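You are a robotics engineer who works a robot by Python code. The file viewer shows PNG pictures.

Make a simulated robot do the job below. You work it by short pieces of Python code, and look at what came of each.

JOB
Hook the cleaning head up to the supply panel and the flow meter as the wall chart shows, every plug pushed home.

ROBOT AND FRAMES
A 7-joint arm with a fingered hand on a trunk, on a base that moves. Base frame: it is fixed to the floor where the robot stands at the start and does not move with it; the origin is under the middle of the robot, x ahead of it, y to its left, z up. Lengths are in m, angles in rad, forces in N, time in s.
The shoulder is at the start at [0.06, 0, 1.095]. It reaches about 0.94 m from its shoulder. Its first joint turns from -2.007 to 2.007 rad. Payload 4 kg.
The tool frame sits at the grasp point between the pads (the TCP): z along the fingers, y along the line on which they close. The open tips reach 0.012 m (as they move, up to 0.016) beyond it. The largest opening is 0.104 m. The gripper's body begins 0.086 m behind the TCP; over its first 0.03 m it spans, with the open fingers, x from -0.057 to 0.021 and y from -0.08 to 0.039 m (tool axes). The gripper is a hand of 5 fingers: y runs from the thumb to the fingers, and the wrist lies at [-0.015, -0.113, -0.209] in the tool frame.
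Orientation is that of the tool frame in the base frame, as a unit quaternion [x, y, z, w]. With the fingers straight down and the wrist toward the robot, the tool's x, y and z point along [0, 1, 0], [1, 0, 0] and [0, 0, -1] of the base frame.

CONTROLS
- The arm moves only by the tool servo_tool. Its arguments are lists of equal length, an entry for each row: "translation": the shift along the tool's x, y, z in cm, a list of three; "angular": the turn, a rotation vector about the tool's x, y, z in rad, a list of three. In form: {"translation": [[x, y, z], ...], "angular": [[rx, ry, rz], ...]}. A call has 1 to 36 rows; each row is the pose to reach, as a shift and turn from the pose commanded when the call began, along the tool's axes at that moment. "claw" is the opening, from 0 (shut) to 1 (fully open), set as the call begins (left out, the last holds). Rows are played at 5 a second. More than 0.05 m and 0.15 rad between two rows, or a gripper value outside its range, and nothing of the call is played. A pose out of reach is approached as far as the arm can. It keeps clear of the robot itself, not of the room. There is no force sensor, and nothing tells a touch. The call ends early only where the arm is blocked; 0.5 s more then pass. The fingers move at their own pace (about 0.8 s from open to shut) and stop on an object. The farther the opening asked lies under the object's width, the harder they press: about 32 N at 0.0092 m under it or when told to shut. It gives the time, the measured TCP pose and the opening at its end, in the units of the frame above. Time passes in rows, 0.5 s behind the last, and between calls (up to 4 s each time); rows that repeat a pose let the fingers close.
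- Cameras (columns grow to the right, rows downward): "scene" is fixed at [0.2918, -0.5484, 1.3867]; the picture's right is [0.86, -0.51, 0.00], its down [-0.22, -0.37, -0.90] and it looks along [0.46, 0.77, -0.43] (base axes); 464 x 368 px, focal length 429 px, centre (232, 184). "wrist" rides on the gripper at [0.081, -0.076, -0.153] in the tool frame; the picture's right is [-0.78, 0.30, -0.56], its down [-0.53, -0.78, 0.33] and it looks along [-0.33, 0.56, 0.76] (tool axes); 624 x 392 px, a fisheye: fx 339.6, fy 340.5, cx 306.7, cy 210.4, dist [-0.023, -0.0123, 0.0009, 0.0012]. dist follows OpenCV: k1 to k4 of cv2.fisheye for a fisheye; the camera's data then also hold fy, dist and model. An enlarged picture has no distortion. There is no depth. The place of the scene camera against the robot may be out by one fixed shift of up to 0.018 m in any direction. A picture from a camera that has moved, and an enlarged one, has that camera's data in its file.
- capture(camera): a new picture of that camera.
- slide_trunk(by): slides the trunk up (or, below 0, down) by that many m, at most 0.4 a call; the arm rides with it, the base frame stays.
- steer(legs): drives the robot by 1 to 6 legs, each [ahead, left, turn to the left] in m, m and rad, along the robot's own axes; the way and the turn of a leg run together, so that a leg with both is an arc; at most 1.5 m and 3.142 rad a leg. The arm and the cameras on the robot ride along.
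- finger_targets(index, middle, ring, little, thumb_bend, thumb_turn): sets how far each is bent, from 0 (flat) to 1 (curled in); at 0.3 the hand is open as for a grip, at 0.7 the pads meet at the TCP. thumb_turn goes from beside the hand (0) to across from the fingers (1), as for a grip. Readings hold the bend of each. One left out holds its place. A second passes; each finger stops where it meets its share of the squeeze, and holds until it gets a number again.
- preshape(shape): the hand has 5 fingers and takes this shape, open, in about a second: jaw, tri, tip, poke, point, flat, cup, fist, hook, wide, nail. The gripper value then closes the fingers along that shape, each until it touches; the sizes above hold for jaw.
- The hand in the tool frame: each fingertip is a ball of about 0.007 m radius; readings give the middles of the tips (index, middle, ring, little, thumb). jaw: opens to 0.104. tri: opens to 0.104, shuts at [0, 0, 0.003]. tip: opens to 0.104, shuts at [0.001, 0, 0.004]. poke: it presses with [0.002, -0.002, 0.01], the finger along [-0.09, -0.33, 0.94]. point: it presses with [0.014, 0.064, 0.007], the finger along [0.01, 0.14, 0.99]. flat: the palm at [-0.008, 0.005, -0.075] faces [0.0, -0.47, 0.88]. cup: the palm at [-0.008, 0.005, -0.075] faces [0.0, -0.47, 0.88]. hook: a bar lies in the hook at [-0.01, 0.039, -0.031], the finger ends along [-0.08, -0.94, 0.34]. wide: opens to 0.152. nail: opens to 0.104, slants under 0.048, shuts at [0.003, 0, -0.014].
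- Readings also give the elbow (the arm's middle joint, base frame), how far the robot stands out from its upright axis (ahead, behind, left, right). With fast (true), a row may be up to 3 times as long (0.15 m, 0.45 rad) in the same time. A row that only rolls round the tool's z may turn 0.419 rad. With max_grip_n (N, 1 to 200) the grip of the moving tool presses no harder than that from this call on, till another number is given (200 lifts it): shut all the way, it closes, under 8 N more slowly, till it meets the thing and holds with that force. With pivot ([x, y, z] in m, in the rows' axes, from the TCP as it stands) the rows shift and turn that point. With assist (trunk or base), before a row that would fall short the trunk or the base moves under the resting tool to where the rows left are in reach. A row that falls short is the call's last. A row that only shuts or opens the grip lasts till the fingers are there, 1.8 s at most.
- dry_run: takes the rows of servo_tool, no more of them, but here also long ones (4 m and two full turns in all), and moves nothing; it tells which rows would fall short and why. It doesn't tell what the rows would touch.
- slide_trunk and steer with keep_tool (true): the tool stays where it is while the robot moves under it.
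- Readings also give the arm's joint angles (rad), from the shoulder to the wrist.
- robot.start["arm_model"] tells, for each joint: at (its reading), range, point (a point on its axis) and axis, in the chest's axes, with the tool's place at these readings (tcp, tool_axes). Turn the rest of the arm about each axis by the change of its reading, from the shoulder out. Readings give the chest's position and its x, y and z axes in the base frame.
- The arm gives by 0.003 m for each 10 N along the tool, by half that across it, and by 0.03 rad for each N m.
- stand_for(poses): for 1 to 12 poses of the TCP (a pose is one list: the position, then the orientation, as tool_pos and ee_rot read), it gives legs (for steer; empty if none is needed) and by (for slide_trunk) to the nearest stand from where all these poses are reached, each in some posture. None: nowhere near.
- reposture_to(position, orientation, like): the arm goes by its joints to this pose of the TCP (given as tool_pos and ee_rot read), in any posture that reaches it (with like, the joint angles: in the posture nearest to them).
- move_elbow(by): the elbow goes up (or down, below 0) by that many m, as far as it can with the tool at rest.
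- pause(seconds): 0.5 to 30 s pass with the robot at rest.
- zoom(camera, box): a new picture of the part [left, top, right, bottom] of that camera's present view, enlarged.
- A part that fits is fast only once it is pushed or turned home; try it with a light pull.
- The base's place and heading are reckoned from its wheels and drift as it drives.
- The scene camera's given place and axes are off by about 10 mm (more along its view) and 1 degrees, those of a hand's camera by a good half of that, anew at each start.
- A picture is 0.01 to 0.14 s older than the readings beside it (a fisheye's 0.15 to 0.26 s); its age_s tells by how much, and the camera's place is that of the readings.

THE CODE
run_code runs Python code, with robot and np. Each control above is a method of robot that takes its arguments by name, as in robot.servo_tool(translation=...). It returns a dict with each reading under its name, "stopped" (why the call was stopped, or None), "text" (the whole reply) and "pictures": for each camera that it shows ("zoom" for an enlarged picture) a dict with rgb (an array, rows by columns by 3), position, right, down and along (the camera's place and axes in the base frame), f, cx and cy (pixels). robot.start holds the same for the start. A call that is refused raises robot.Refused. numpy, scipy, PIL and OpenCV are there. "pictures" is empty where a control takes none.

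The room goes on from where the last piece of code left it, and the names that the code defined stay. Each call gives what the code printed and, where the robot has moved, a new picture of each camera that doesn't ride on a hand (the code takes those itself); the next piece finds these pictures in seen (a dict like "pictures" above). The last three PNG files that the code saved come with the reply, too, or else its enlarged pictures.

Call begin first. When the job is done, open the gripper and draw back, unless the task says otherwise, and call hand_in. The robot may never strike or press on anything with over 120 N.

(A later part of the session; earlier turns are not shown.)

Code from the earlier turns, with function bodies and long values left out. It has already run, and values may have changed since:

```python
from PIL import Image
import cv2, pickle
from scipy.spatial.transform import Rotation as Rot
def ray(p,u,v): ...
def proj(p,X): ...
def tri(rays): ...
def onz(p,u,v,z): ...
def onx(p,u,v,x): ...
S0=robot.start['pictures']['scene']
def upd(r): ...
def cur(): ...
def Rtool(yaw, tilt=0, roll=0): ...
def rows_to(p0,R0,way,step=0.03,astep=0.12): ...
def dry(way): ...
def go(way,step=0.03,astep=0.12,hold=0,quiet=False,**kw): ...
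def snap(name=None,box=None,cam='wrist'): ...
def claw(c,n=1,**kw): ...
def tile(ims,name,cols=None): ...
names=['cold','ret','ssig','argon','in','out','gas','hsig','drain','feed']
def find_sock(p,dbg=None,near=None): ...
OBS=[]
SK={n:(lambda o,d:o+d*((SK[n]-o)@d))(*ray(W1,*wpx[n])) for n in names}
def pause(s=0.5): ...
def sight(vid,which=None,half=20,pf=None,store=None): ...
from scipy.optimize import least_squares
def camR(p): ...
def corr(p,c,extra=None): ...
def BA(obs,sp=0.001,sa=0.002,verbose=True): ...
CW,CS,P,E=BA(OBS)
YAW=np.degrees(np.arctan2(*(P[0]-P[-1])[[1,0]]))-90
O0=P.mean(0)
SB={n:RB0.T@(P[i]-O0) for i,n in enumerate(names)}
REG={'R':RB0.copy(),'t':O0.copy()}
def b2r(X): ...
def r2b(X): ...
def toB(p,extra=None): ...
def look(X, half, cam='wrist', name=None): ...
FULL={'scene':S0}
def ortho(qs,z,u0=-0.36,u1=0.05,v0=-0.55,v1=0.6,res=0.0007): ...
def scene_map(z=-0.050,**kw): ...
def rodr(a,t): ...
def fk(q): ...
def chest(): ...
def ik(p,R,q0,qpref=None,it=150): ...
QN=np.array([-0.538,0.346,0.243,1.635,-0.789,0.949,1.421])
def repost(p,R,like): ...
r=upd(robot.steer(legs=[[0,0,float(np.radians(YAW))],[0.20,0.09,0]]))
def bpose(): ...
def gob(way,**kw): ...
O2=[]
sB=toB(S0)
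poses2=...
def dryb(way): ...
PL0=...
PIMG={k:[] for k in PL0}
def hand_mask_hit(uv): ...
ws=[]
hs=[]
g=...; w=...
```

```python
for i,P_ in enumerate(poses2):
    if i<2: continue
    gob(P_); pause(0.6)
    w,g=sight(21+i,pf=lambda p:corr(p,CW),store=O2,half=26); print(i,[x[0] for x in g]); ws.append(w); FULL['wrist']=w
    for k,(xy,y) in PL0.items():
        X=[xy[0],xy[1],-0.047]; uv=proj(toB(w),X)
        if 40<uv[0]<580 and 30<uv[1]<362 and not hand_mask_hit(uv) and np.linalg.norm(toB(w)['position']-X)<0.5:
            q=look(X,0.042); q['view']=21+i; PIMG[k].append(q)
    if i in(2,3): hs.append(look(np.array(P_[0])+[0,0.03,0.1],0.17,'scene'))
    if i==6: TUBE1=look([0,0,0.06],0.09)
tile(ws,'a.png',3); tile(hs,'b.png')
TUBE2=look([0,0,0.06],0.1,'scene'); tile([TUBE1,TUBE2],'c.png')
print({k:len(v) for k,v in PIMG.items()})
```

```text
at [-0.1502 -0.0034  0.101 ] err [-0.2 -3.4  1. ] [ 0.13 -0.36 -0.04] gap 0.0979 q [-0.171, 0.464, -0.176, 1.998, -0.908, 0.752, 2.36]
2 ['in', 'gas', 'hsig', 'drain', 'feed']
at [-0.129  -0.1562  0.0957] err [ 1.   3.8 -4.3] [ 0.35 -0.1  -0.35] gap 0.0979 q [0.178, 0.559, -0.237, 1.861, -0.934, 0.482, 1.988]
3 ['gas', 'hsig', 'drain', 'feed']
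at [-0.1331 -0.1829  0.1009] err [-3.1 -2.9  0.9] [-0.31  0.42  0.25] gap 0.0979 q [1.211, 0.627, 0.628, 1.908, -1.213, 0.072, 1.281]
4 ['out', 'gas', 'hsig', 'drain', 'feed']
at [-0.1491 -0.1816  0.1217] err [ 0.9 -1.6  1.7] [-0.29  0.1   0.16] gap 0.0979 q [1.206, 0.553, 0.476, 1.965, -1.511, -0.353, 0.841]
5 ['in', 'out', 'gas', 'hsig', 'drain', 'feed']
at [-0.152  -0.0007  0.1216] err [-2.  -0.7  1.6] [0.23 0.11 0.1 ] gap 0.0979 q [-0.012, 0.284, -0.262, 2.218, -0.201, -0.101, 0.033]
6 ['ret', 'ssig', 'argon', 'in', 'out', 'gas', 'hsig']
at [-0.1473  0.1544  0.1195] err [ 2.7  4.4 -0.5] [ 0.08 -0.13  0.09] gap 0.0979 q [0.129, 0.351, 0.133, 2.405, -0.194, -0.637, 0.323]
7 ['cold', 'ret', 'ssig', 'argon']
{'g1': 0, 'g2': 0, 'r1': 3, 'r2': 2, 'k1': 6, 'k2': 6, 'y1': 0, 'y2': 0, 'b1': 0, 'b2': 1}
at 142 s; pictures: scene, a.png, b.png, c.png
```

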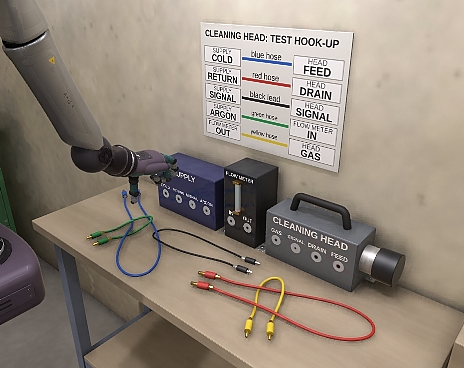

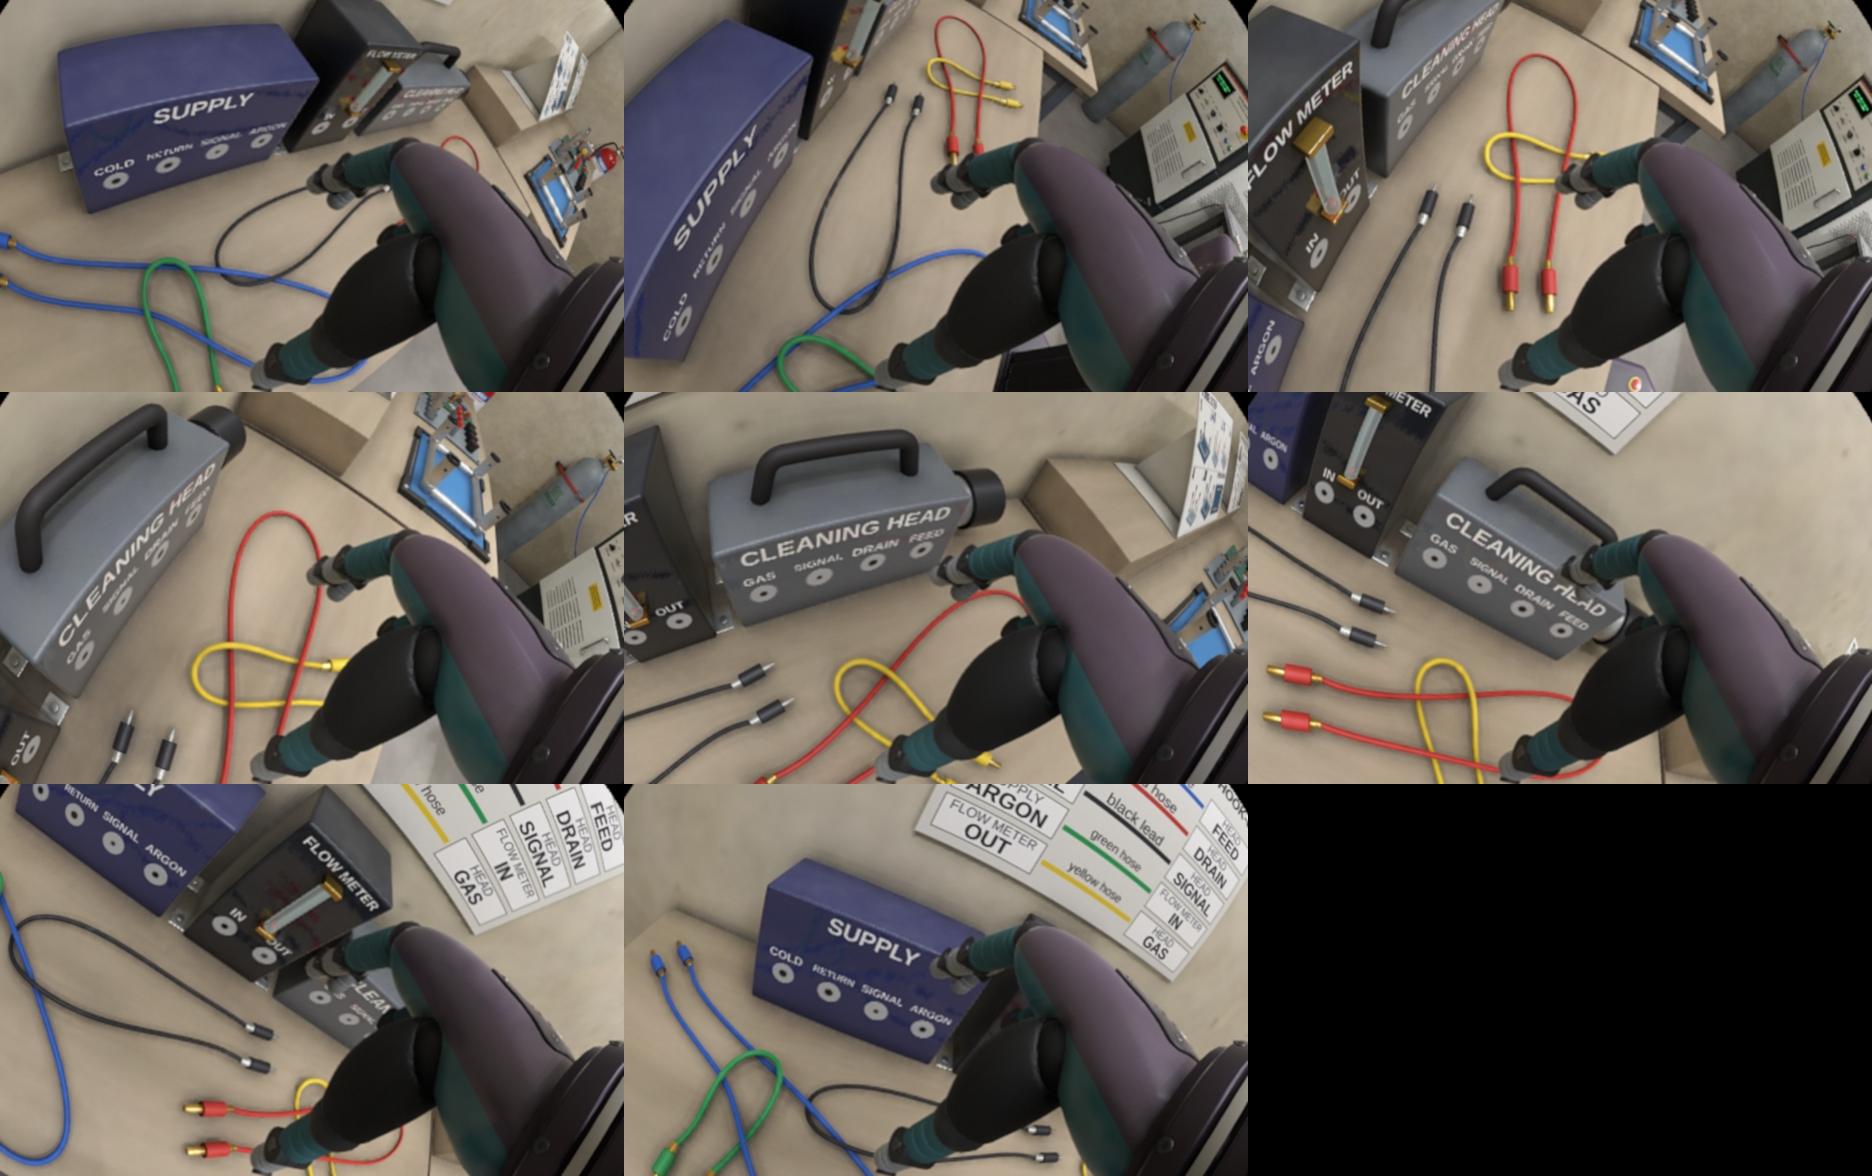

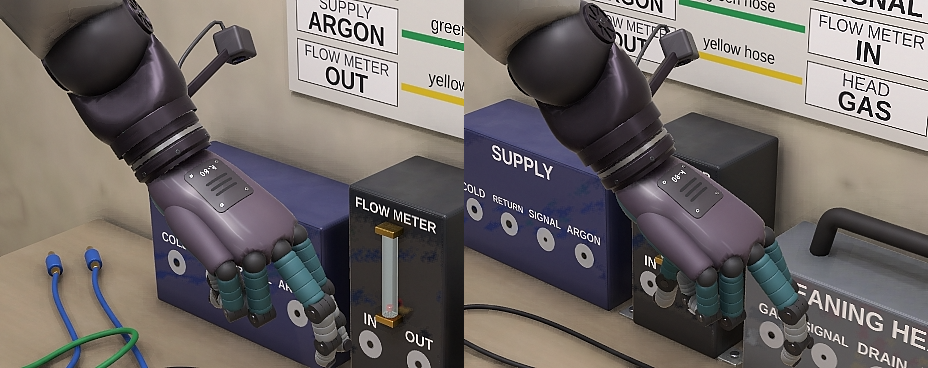

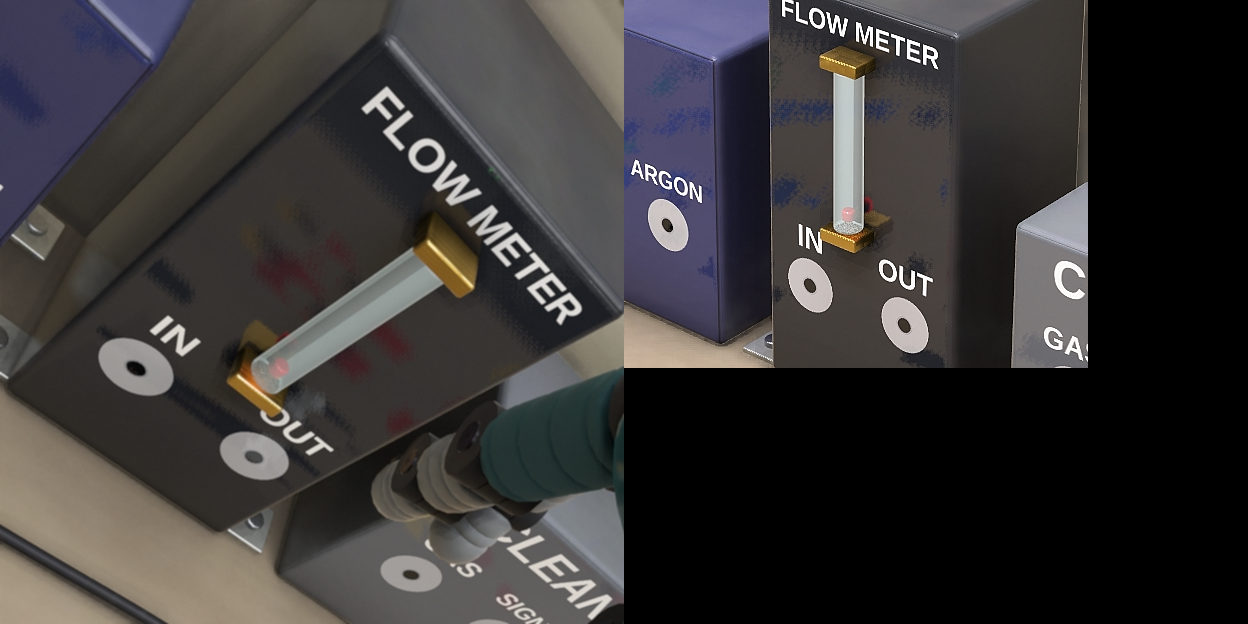

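```python
def BA2(obs,sp=0.0006,sa=0.0012):
    vids=sorted({o['view'] for o in obs if o['cam']=='wrist'})
    def unpack(x): return x[:6],x[6:12],x[12:42].reshape(10,3),x[42:46],x[46:50],x[50:].reshape(-1,6)
    def frames(g): return Rot.from_euler('z',g[3]).as_matrix(),g[:3]
    def res(x):
        cw,cs,P,g0,g1,E=unpack(x); out=[]; F0=frames(g0);F1=frames(g1)
        for o in obs:
            q=corr(o['p'],cw,E[vids.index(o['view'])]) if o['cam']=='wrist' else corr(o['p'],cs)
            R,t=F1 if o['view']>=20 else F0
            X=R@P[names.index(o['name'])]+t; out.append((proj(q,X)-o['uv'])/q['f']*np.linalg.norm(X-q['position'])/0.0001)
        out+= [cw[:3]/0.005,cw[3:]/0.01,cs[:3]/0.015,cs[3:]/0.02,(E[:,:3]/sp).ravel(),(E[:,3:]/sa).ravel(),P[:,0]/0.0001,P[:,2]/0.0001,[P[:,1].mean()/0.0001],[(g0[2]-g1[2])/0.0003]]
        return np.concatenate(out)
    g=np.r_[O0,np.radians(YAW)]
    x0=np.concatenate([CW,CS,np.array([SB[n] for n in names]).ravel(),g,g,np.zeros(6*len(vids))])
    s=least_squares(res,x0,loss='soft_l1',f_scale=2,x_scale=0.001,max_nfev=25)
    cw,cs,P,g0,g1,E=unpack(s.x); sd=np.sqrt(np.diag(np.linalg.inv(s.jac.T@s.jac)))
    print('cw',cw,'sd',sd[:6]);print('cs',cs); print('E mm/mrad\n',np.round(E*1000,2)); rr=s.fun[:2*len(obs)]*0.1; print('rms mm',rr.std(),abs(rr).max()); print(P[:,1]*1000,g0,g1,sd[46:50])
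    return cw,cs,P,frames(g0),frames(g1)
cw,cs,PB,F0,F1=BA2(OBS+O2)
CW,CS=cw,cs; RB0,O0=F0; REG['R'],REG['t']=F1
SB={n:np.array([0,PB[i,1],0]) for i,n in enumerate(names)}
for n in names: SK[n]=b2r(SB[n])
```

```text
cw [ 0.0017  0.0011  0.0047 -0.0027  0.004   0.0056] sd [0.0005 0.0004 0.0008 0.0007 0.0007 0.001 ]
cs [ 0.0007 -0.003  -0.0091  0.0112  0.0136  0.0136]
E mm/mrad
 [[-0.16  0.39  0.27  0.44 -0.13 -1.17]
 [ 0.14  0.08  0.18 -1.   -0.73  0.21]
 [ 0.08 -0.16 -0.39  1.68  0.91  1.25]
 [-0.12  0.84  0.33  2.28 -0.04 -0.08]
 [ 0.21 -0.48 -0.02 -0.32 -0.16 -0.78]
 [ 0.14 -0.18 -0.36 -0.37  0.18  0.21]
 [-0.09 -0.7   0.57 -0.91 -0.49  1.45]
 [ 0.16 -0.05 -0.31 -0.65  0.05  0.72]
 [-0.05  0.39  0.16 -0.46 -0.47 -0.57]
 [-0.3  -0.06 -0.28  0.64  1.09 -0.94]
 [-0.01  0.04 -0.13 -0.11  0.12 -0.05]
 [-0.79  0.07  0.45 -0.52  0.28  0.13]
 [ 0.33  0.89 -0.17  0.15 -0.47  0.46]
 [-0.37  0.    0.22 -0.64  0.07  0.9 ]
 [ 0.09 -0.52 -0.52  0.02  0.24 -0.62]
 [-0.66  0.06  0.2   0.    0.47  0.03]
 [ 0.54 -0.18 -0.53 -0.44 -0.05  0.09]
 [ 0.42  0.31  0.73 -0.2  -1.31  0.18]
 [ 0.31 -0.58 -0.33  0.17  0.29 -1.55]]
rms mm 0.02975454720296448 0.14647216854830958
[ 280.117   225.1008  170.1082  115.1164   27.0385  -26.9753 -115.0398 -170.082  -225.1544 -280.2295] [0.8037 0.2469 0.8335 0.3089] [0.8019 0.252  0.8336 0.3143] [0.0004 0.0004 0.0009 0.0013]
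at 142 s; pictures: none, as the robot has not moved
```

```python
from scipy.ndimage import map_coordinates, gaussian_filter1d
def projN(p,X):
    d=np.atleast_2d(X)-p['position']; z=d@p['along']
    return np.column_stack([p['f']*(d@p['right'])/z+p['cx'],p['f']*(d@p['down'])/z+p['cy']])
def axis_of(yaw,pitch): return np.array([np.cos(pitch)*np.cos(yaw),np.cos(pitch)*np.sin(yaw),np.sin(pitch)])
def samples(C,a,D,p,sel=None):
    R,L,r,l=D; O=p['position']; w=O-C; n=w-(w@a)*a; dist=np.linalg.norm(n); n/=dist; m=np.cross(a,n)
    X=[];T=[];K=[];I=[]
    for rad,ss,k in((R,np.linspace(-L/2+0.0015,L/2-0.0015,14),0),(r,np.linspace(L/2+0.002,L/2+l-0.003,10),1)):
        c=rad/dist; s=np.sqrt(1-c*c)
        for sg in(1,-1):
            for t in ss: X.append(C+t*a+rad*(c*n+sg*s*m));T.append(a);K.append(k);I.append(C+t*a)
    if sel is None: sel=((w@a)>L/2,(w@a)<-L/2)
    for e,facing in((1,sel[0]),(-1,sel[1])):
        for ph in np.radians(np.linspace(-72,72,13)):
            d=np.cos(ph)*n*(-1 if facing else 1)+np.sin(ph)*m
            if facing and abs(np.sin(ph))<0.72: d=np.cos(ph)*n*(-1)+np.sin(ph)*m; k=4
            else: k=2
            X.append(C+e*(L/2-0.0002)*a+(R-0.0002)*d); T.append(np.cross(a,d)); K.append(k); I.append(C)
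    for ph in np.radians([-35,-17,0,17,35]):
        d=np.cos(ph)*n*(-1 if sel[0] else 1)+np.sin(ph)*m
        X.append(C+(L/2+l)*a+0.7*r*d); T.append(np.cross(a,d)); K.append(3); I.append(C+(L/2+l/2)*a)
    X=np.array(X); uv=projN(p,X); t=projN(p,X+1e-4*np.array(T))-uv; t/=np.linalg.norm(t,axis=1)[:,None]
    N=np.column_stack([-t[:,1],t[:,0]]); N*=np.sign(((uv-projN(p,np.array(I)))*N).sum(1))[:,None]
    return uv,N,np.array(K),sel
def colour_ok(rgb,col):
    r,g,b=rgb[...,0]+1.,rgb[...,1]+1.,rgb[...,2]+1.
    if col=='r': return (r>1.6*g)&(r>1.6*b)
    if col=='g': return (g>1.3*r)&(g>1.15*b)
    if col=='b': return (b>1.5*r)&(b>1.2*g)
    if col=='y': return (r>1.7*b)&(g>1.5*b)&(g>0.72*r)
    if col=='k': return (r<110)&(b>0.93*r)
def edges(p,uv,N,K,win,col,pxmm):
    if 'lab' not in p:
        p['sm']=cv2.GaussianBlur(p['rgb'],(0,0),1.0); lab=cv2.cvtColor(p['sm'].astype(np.float32)/255,cv2.COLOR_RGB2Lab); p['lab']=lab
    s=np.arange(-win,win+0.01,0.5); P=uv[:,None,:]+s[None,:,None]*N[:,None,:]-0.5
    prof=np.stack([map_coordinates(p['lab'][...,c],[P[...,1],P[...,0]],order=1,mode='nearest') for c in range(3)],-1)
    wl=1.0 if col=='k' else 0.4
    g=np.linalg.norm(gaussian_filter1d(prof*[wl,1,1],1.5,axis=1,order=1),axis=2)*2
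    def at(off):
        Q=P+off*N[:,None,:]; return np.stack([map_coordinates(p['sm'][...,c].astype(np.float32),[Q[...,1],Q[...,0]],order=1,mode='nearest') for c in range(3)],-1)
    off=max(3,0.6*pxmm); ins=at(-off); outs=at(off)
    body=(K==0)|(K==2)|(K==4)
    okb=colour_ok(ins,col)&(~colour_ok(outs,col) if col!='k' else outs.mean(2)>ins.mean(2)+6)
    if col=='k': okp=np.ones_like(okb)
    else: okp=(ins[...,0]>1.35*ins[...,2])&(ins[...,1]>1.15*ins[...,2])&(ins[...,0]>ins[...,1]*0.98)
    ok=np.where(body[:,None],okb,okp)
    sc=g*ok*np.exp(-0.5*(s/(win*0.8))**2); i=sc.argmax(1); ar=np.arange(len(i)); gi=g[ar,i]
    good=(sc[ar,i]>0.5)&(i>0)&(i<len(s)-1)&(K!=4); ii=np.clip(i,1,len(s)-2)
    good&=(gi>=g[ar,ii-1])&(gi>=g[ar,ii+1])
    H,W=p['rgb'].shape[:2]; E=uv+s[i][:,None]*N; good&=(E[:,0]>3)&(E[:,0]<W-3)&(E[:,1]>3)&(E[:,1]<H-3)
    if p.get('mask') is not None:
        good&=~p['mask'][np.clip(E[:,1].astype(int),0,H-1),np.clip(E[:,0].astype(int),0,W-1)]
    return E,good
def fit_plug(ims,col,C,yaw,pitch,D,free_dims=False,prior=None,wins=(4,3,2,1.2,0.8,0.5),shift=False):
    x=np.r_[C,yaw,pitch,D,np.zeros(2*len(ims))].astype(float); x0=x.copy()
    sg=np.r_[[0.01]*3,0.3,0.3,[0.003 if free_dims else 1e-6]*4,[0.0005 if shift else 1e-6]*(2*len(ims))]
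    if prior is not None: sg[:5]=prior
    def cams(x): return [dict(p,position=p['position']+x[9+2*i]*p['right']+x[10+2*i]*p['down']) for i,p in enumerate(ims)]
    for win in wins:
        M=[]
        for p,pc in zip(ims,cams(x)):
            pxmm=p['f']/((x[:3]-p['position'])@p['along'])/1000
            uv,N,K,sel=samples(x[:3],axis_of(x[3],x[4]),x[5:9],pc); E,g=edges(p,uv,N,K,max(3,win*pxmm),col,pxmm); M.append((E,g,N,sel,pxmm,K))
        def res(y):
            out=[(y-x0)/sg]
            for pc,(E,g,N,sel,pxmm,K) in zip(cams(y),M):
                uv,_,_,_=samples(y[:3],axis_of(y[3],y[4]),y[5:9],pc,sel); e=((uv-E)*N).sum(1)[g]/pxmm/0.15
                c=max(1,win); out.append(np.sign(e)*c*np.sqrt(np.log1p((e/c)**2)))
            return np.concatenate(out)
        s=least_squares(res,x,x_scale=np.minimum(sg,0.001*np.r_[1,1,1,30,30,[1]*(len(x)-5)]),max_nfev=15); x=s.x
    sd=np.sqrt(np.diag(np.linalg.inv(s.jac.T@s.jac)))
    ov=[]
    for p,pc,(E,g,N,sel,pxmm,K) in zip(ims,cams(x),M):
        im=p['rgb'].copy(); uv,_,K,_=samples(x[:3],axis_of(x[3],x[4]),x[5:9],pc,sel)
        for u,e,gg in zip(uv,E,g): cv2.circle(im,(int(u[0]*8-4),int(u[1]*8-4)),12,(0,255,255) if gg and np.linalg.norm(u-e)<0.35*pxmm else (255,0,255),-1,cv2.LINE_AA,3)
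        ov.append(im)
    return dict(C=x[:3],yaw=x[3],pitch=x[4],a=axis_of(x[3],x[4]),D=x[5:9],sd=sd,ov=ov,n=[int(m[1].sum()) for m in M],shift=x[9:])
def reB(q):
    # redo the bench transform of an older picture with the present calibration
    p=dict(q); R=q['tR']; return p
DIM={'r':[0.009,0.026,0.004,0.019],'b':[0.009,0.026,0.004,0.019],'g':[0.008,0.026,0.003,0.018],'y':[0.008,0.026,0.003,0.018],'k':[0.007,0.026,0.002,0.016]}
PIMG={k:[] for k in PL0}
def grab(maxd=0.42):
    w=snap(); FULL['wrist']=w; got=[]
    for k,(xy,y) in PL0.items():
        X=[xy[0],xy[1],-0.047]; uv=proj(toB(w),X)
        if 40<uv[0]<580 and 30<uv[1]<362 and not hand_mask_hit(uv) and np.linalg.norm(toB(w)['position']-X)<maxd:
            PIMG[k].append(look(X,0.042)); got.append(k)
    print(got); return w
ws=[]
for P_ in [([-0.15,0.30,0.10],Rtool(80,0,0)),([-0.25,0.2,0.10],Rtool(85,0,15)),([-0.25,0.0,0.08],Rtool(80,0,10)),([-0.2,-0.16,0.08],Rtool(70,0,15)),([-0.24,-0.27,0.08],Rtool(85,0,10)),([-0.27,-0.1,0.08],Rtool(40,15,10))]:
    d=dryb(P_)
    if not d.startswith('every'): print(d); continue
    gob(P_); pause(0.6); ws.append(grab())
tile(ws,'a.png',3)
```

```text
at [-0.1491  0.2972  0.0986] err [ 0.9 -2.8 -1.4] [-0.08 -0.31  0.02] gap 0.0979 q [-0.681, 0.443, -0.117, 2.009, 2.016, -0.424, -1.393]
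['b1', 'b2']
at [-0.2516  0.2033  0.0998] err [-1.6  3.3 -0.2] [-0.2  -0.   -0.21] gap 0.0979 q [-0.169, 0.195, 0.185, 2.274, 2.581, -0.377, -2.217]
['g1', 'g2']
at [-0.2486 -0.0033  0.0792] err [ 1.4 -3.3 -0.8] [-0.01  0.01  0.22] gap 0.0979 q [1.004, 0.302, 0.667, 2.327, 2.515, -0.136, -2.773]
['r2', 'k1']
at [-0.2038 -0.1593  0.0787] err [-3.8  0.7 -1.3] [ 0.19  0.05 -0.48] gap 0.0979 q [1.389, 0.719, 0.939, 1.895, 2.222, -0.55, -2.733]
['r1', 'r2', 'k1', 'k2', 'y1']
would fall short: row 2 (row 2: joint 7 at its end (1 is at the shoulder); short by 0.025 m and 0.07 rad; another posture of the arm reaches the last pose; with assist the robot looks for a place from which the rows are in reach)
at [-0.2694 -0.0994  0.0817] err [0.6 0.6 1.7] [ 0.04 -0.03  0.12] gap 0.0979 q [1.286, 0.335, 0.618, 2.325, 2.246, -0.051, -2.03]
['r1', 'r2', 'k1', 'k2']
at 161 s; pictures: scene, a.png
```

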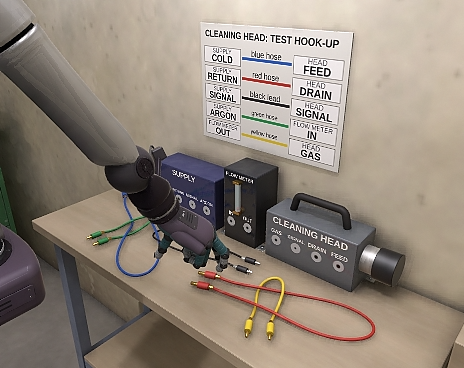

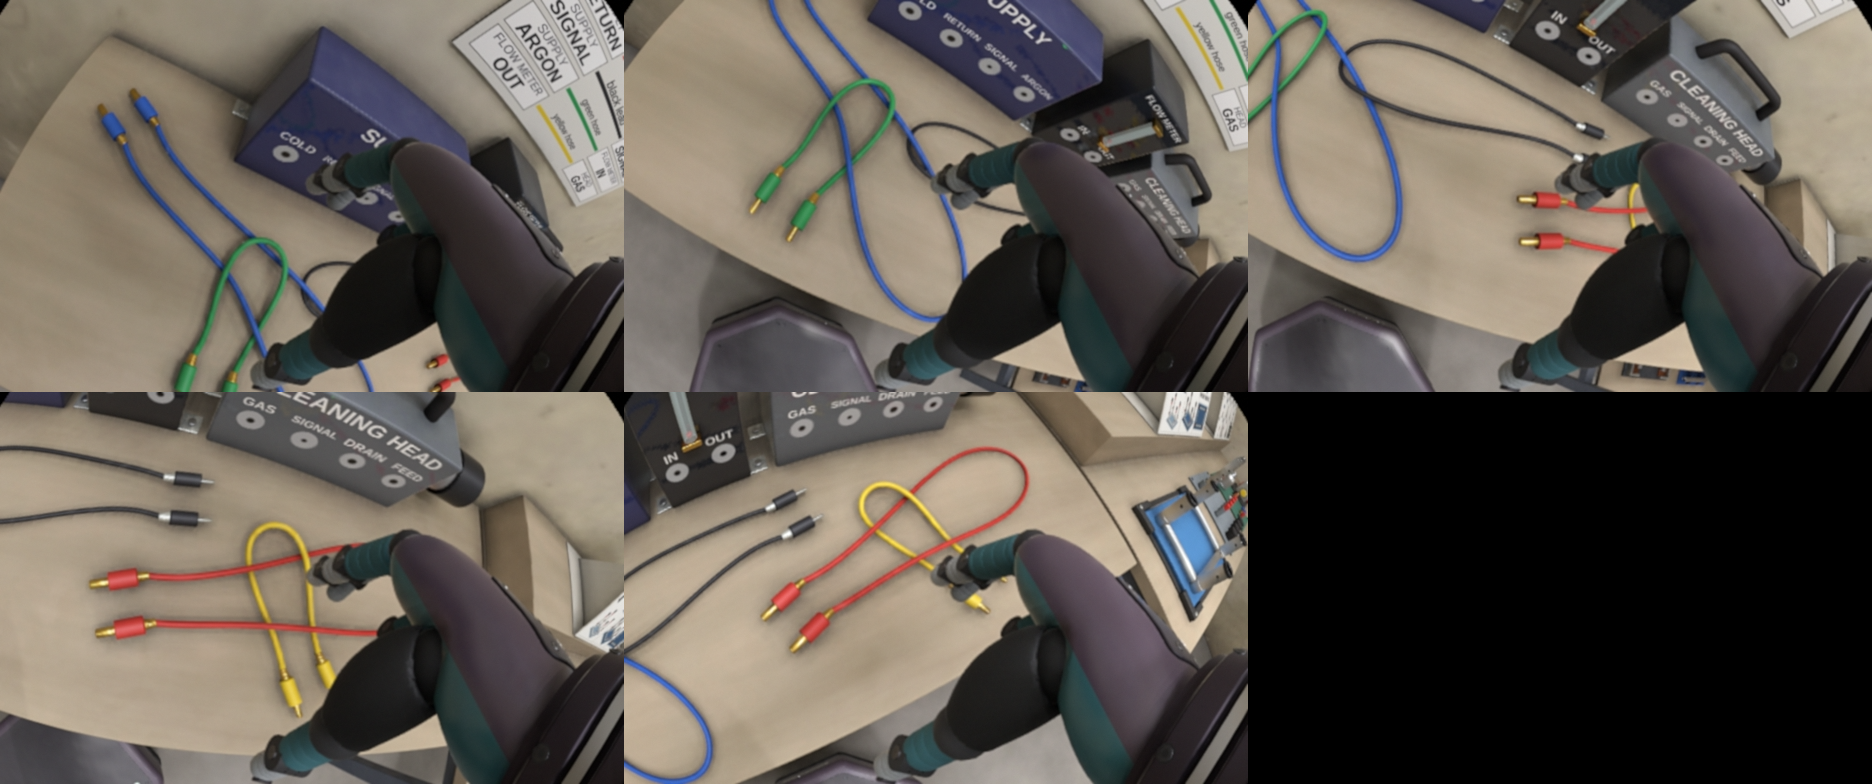

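```python
gob(([-0.25,0.0,0.25],Rtool(40,10,10)))
def chestpose(p,R):
    cp,cR=chest(); return cR.T@(b2r(p)-cp),cR.T@REG['R']@R
def repb(p,R,like=None):
    if like is None: like=ik(*chestpose(p,R),QN)[0]
    return repost(b2r(p),REG['R']@R,like)
PARK=([-0.22,0.32,0.28],Rtool(55,5,5))
repb(*PARK,like=ik(*chestpose(*PARK),QN,QN)[0])
pause(0.5)
FIT={}
ovs=[]
for k,(xy,y) in PL0.items():
    X=[xy[0],xy[1],-0.047]; ims=PIMG[k]+[look(X,0.05,'scene')]
    if len(ims)<2: continue
    f=fit_plug(ims,k[0],X,np.radians(y),0,DIM[k[0]],free_dims=True,shift=True); FIT[k]=f
    print(k,f['C'],np.round(np.degrees([f['yaw'],f['pitch']]),1),'D',np.round(f['D']*1000,2),f['n'],np.round(f['sd'][:3]*1000,2))
    ovs+=[cv2.resize(f['ov'][0],(400,400),interpolation=cv2.INTER_AREA),f['ov'][-1][:,32:432]]
tile(ovs[:10],'a.png',4); tile(ovs[10:],'b.png',4)
```

```text
at [-0.2533  0.0014  0.2483] err [-3.3  1.4 -1.7] [ 0.05 -0.25  0.05] gap 0.0979 q [1.58, 1.143, 2.162, 2.185, 1.777, -1.63, -1.457]
repost None [0.4933, 0.4893, 1.1139] [-0.459, 0.089, 0.325, 1.815, -0.627, 1.131, 1.658]
g1 [-0.2266  0.3071 -0.0458] [172.1   0. ] D [ 6.86 25.91  2.9  14.62] [49, 43] [0.42 0.46 0.62]
g2 [-0.2334  0.266  -0.0452] [173.3   1.9] D [ 6.81 26.02  2.89 14.55] [58, 46] [0.4  0.44 0.59]
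r1 [-0.1578 -0.046  -0.046 ] [110.8  -0.3] D [ 7.82 26.14  3.87 17.66] [55, 56, 57] [0.39 0.31 0.62]
r2 [-0.1956 -0.0601 -0.0454] [111.3  -0.6] D [ 7.82 25.83  3.86 17.68] [54, 55, 51, 53] [0.29 0.25 0.5 ]
k1 [-0.0532 -0.0791 -0.0479] [279.4   0.7] D [ 7.49 25.37  1.31 18.08] [30, 30, 34, 25] [0.5  0.26 0.64]
k2 [-0.0928 -0.0862 -0.046 ] [280.   0.] D [ 6.67 23.81  0.36 16.25] [37, 39, 29] [0.51 0.31 0.73]
y1 [-0.2272 -0.2127 -0.0482] [211.3   1. ] D [ 6.95 26.86  1.85 14.92] [19, 32] [0.42 0.4  0.6 ]
b1 [-0.027   0.4507 -0.047 ] [59.4  0.3] D [ 7.84 25.82  3.83 17.54] [48, 33] [0.58 0.5  0.68]
b2 [ 0.0086  0.4291 -0.0469] [59.5  0.1] D [ 7.78 26.07  3.85 17.56] [43, 32] [0.61 0.47 0.66]
at 192 s; pictures: scene, a.png, b.png
```

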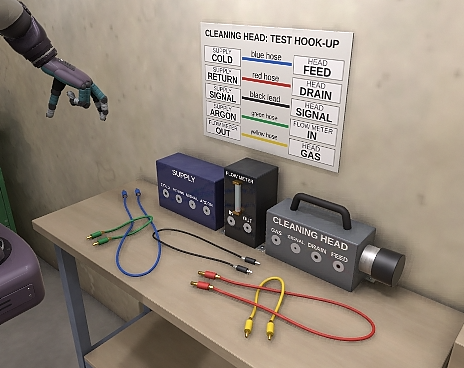

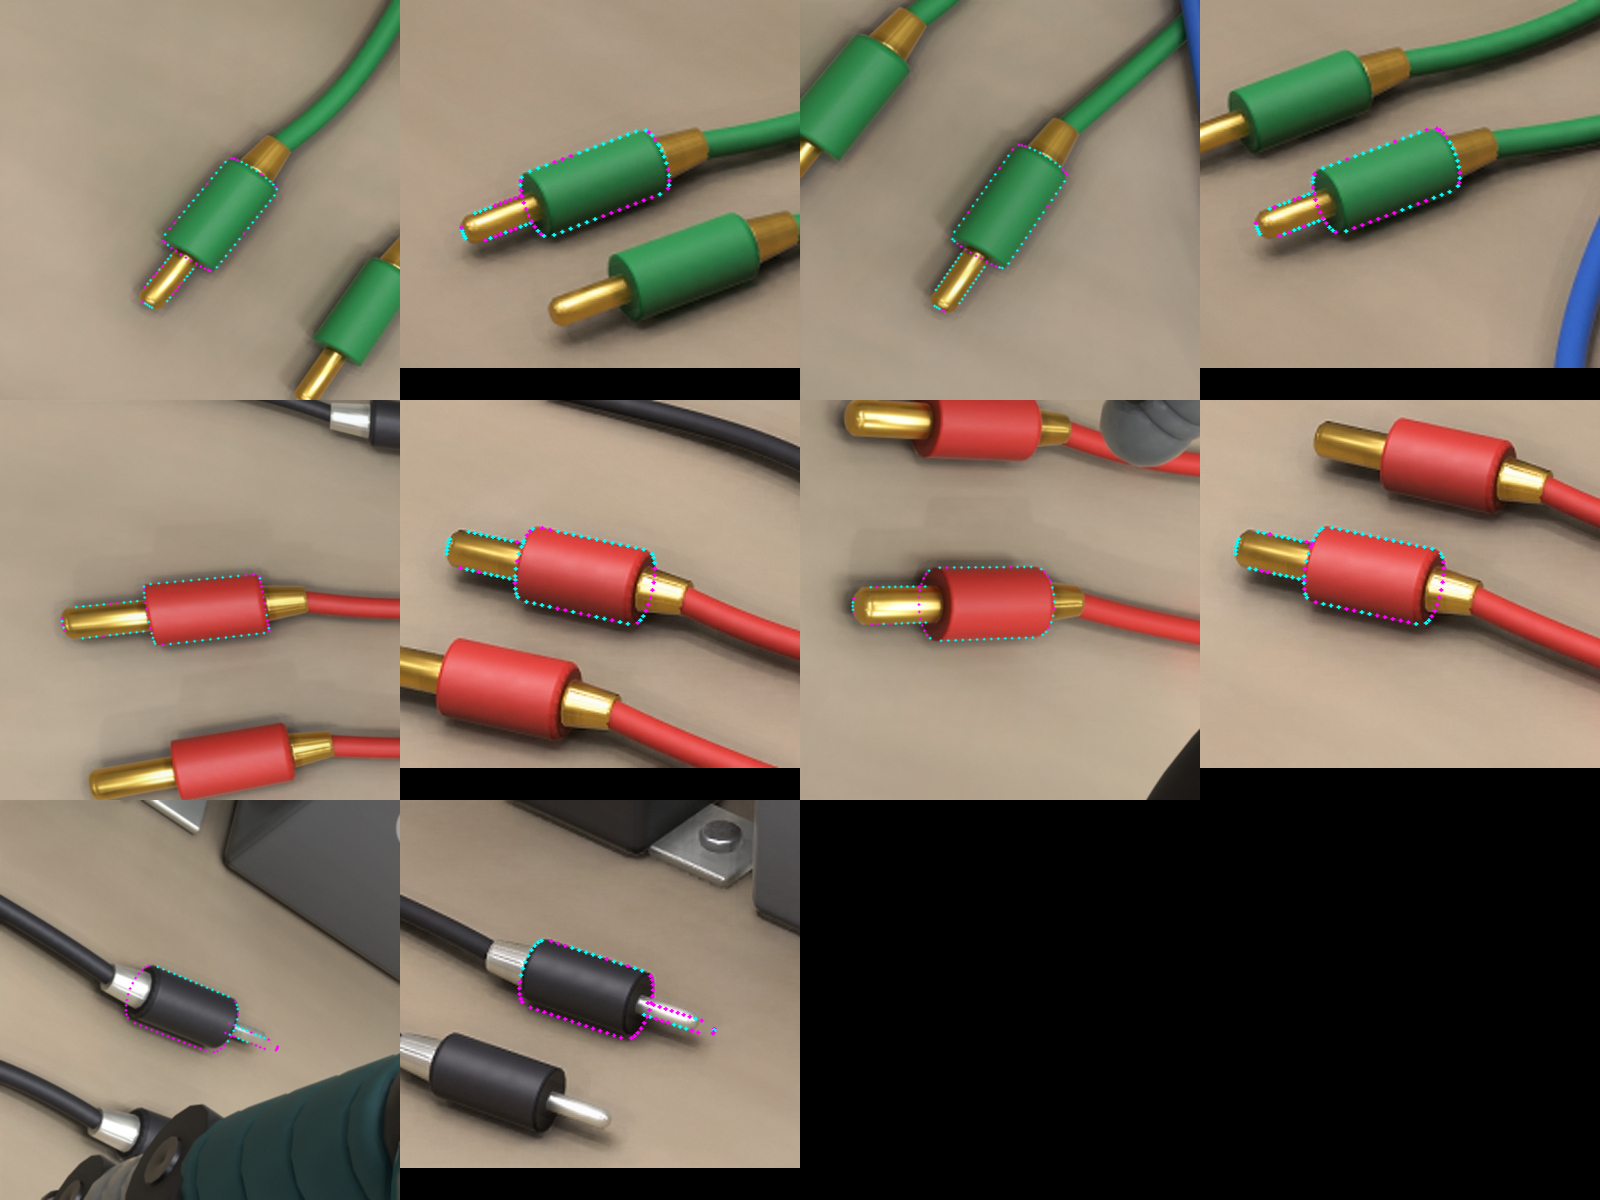

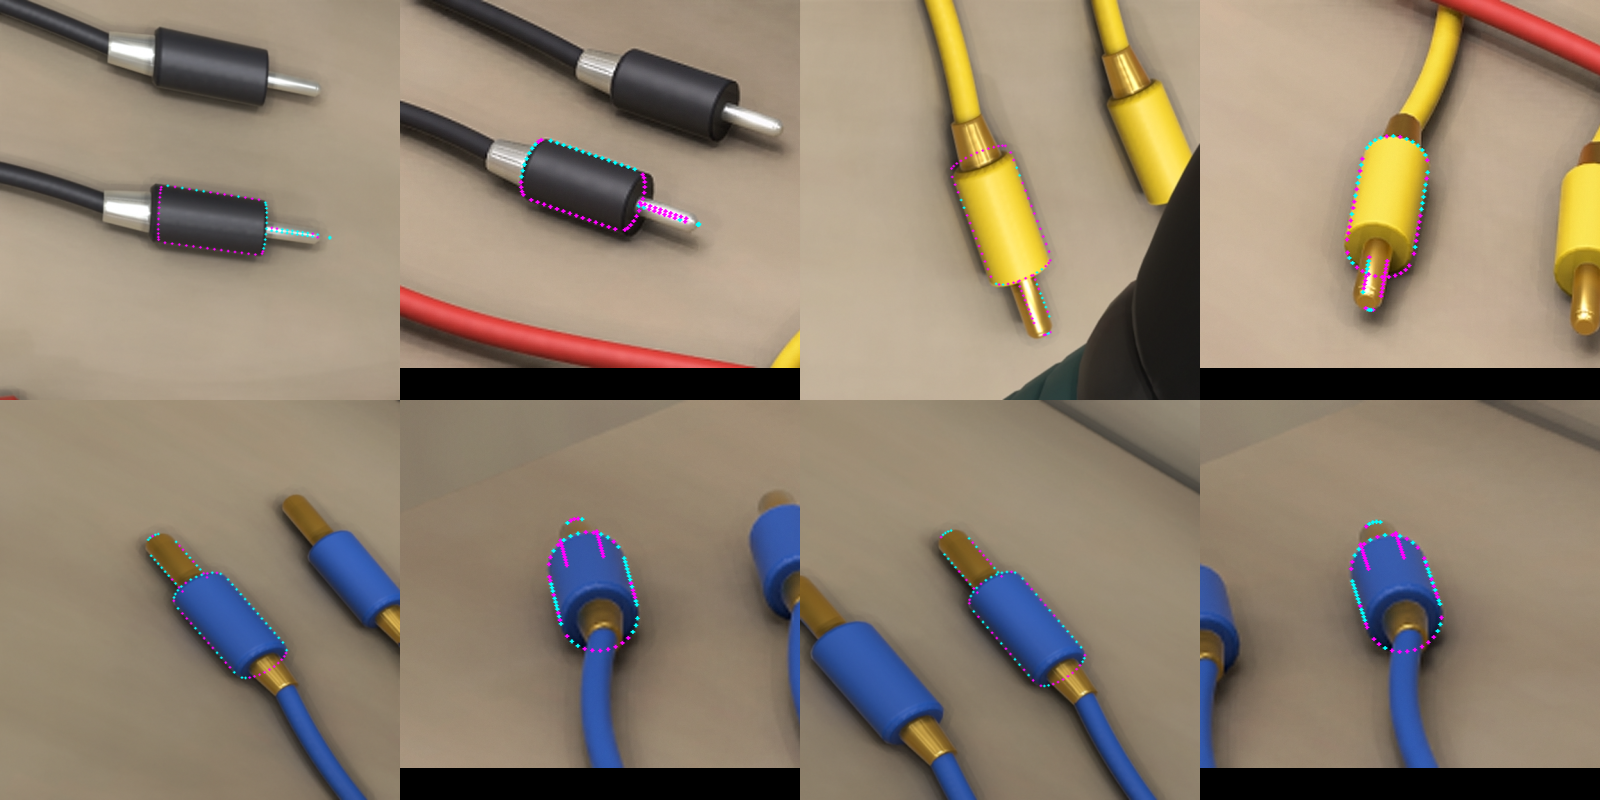

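```python
DIM={'r':[0.0079,0.026,0.0039,0.0177],'b':[0.0079,0.026,0.0039,0.0177],'g':[0.0069,0.026,0.0029,0.0147],'y':[0.0069,0.026,0.0029,0.0147],'k':[0.0069,0.026,0.0019,0.0135]}
upd(robot.preshape(shape='tip')); r=claw(0.15,3); print(r['finger_gap'],r['fingertips'])
print('scene cam in bench',toB(S0)['position'])
def gridview(plane,ctr,half):
    p,R=bpose(); q=look(p+R@np.array(ctr),half,'scene'); im=cv2.resize(q['rgb'],None,fx=2,fy=2,interpolation=cv2.INTER_CUBIC)
    for a in np.arange(-0.14,0.101,0.02):
        for z in np.arange(-0.24,0.021,0.02):
            X=np.array([a,plane[1],z]) if plane[0]=='y' else np.array([plane[1],a,z]); uv=proj(q,p+R@X)*2
            cv2.circle(im,(int(uv[0]),int(uv[1])),2 if abs(a)>1e-6 and abs(z)>1e-6 else 4,(255,255,0) if abs(a)>1e-6 and abs(z)>1e-6 else (255,0,0),-1)
    return im,q,(p,R)
HV=[]
cam=toB(S0)['position']; Pp=np.array([-0.2,0.25,0.27]); d=Pp+[0,0,0.06]-cam; az=np.degrees(np.arctan2(d[1],d[0])); el=np.degrees(np.arcsin(-d[2]/np.linalg.norm(d))); print(az,el)
Pa=(Pp,Rtool(az,-el,0)); Pb=(Pp,Rtool(az-90,0,el))
for P_ in (Pa,Pb): print(P_[1].T@d/np.linalg.norm(d), dryb(P_), ik(*chestpose(*P_),QN))
```

```text
0.0161 [[0.0016, 0.0152, 0.0041], [-0.0086, -0.0041, -0.047], [-0.0249, -0.0065, -0.0549], [-0.0361, -0.008, -0.0623], [0.0003, -0.0163, 0.003]]
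scene cam in bench [-0.7342 -0.6071  0.5598]
58.06827587345945 12.82049084413309
[ 1.  0. -0.] every row is in reach (array([-0.6551,  0.1616,  0.0205,  1.7857, -0.7254,  1.2473,  1.4127]), np.float64(3.078377806185232e-08), np.float64(0.47572463849378144))
[ 0.     -0.9015  0.4327] every row is in reach (array([-1.3001,  0.6063, -1.2167,  1.501 ,  0.2272,  1.6778,  2.193 ]), np.float64(1.5193549621319453e-07), np.float64(0.329291233800056))
at 197 s; pictures: scene
```

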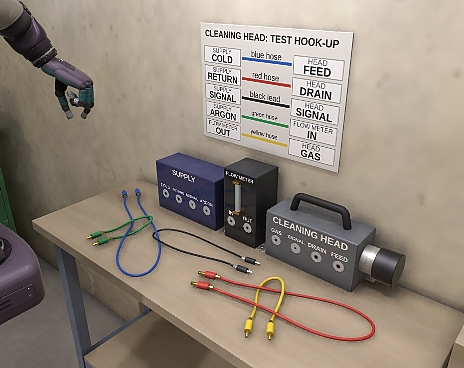

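```python
Pb=(Pp,Rtool(az-90,0,-el))
gob(Pa); pause(0.6); a,qa,pa=gridview(('x',0.0),[0,-0.02,-0.07],0.13); HV.append((qa,pa)); Image.fromarray(a).save('a.png')
print(dryb(Pb))
gob(Pb); pause(0.6); b,qb,pb=gridview(('y',0.02),[0,0,-0.085],0.145); HV.append((qb,pb)); Image.fromarray(b).save('b.png')
wq=snap('c.png',[220,130,460,370])
```

```text
at [-0.2006  0.2519  0.2704] err [-0.6  1.9  0.4] [ 0.15  0.18 -0.08] gap 0.0161 q [-0.501, 0.168, 0.201, 1.782, -0.747, 1.271, 1.438]
every row is in reach
at [-0.1985  0.2479  0.2706] err [ 1.5 -2.1  0.6] [-0.15 -0.   -0.06] gap 0.0161 q [-0.901, 0.653, -0.534, 1.258, -0.206, 2.014, 2.447]
at 202 s; pictures: scene, a.png, b.png, c.png
```

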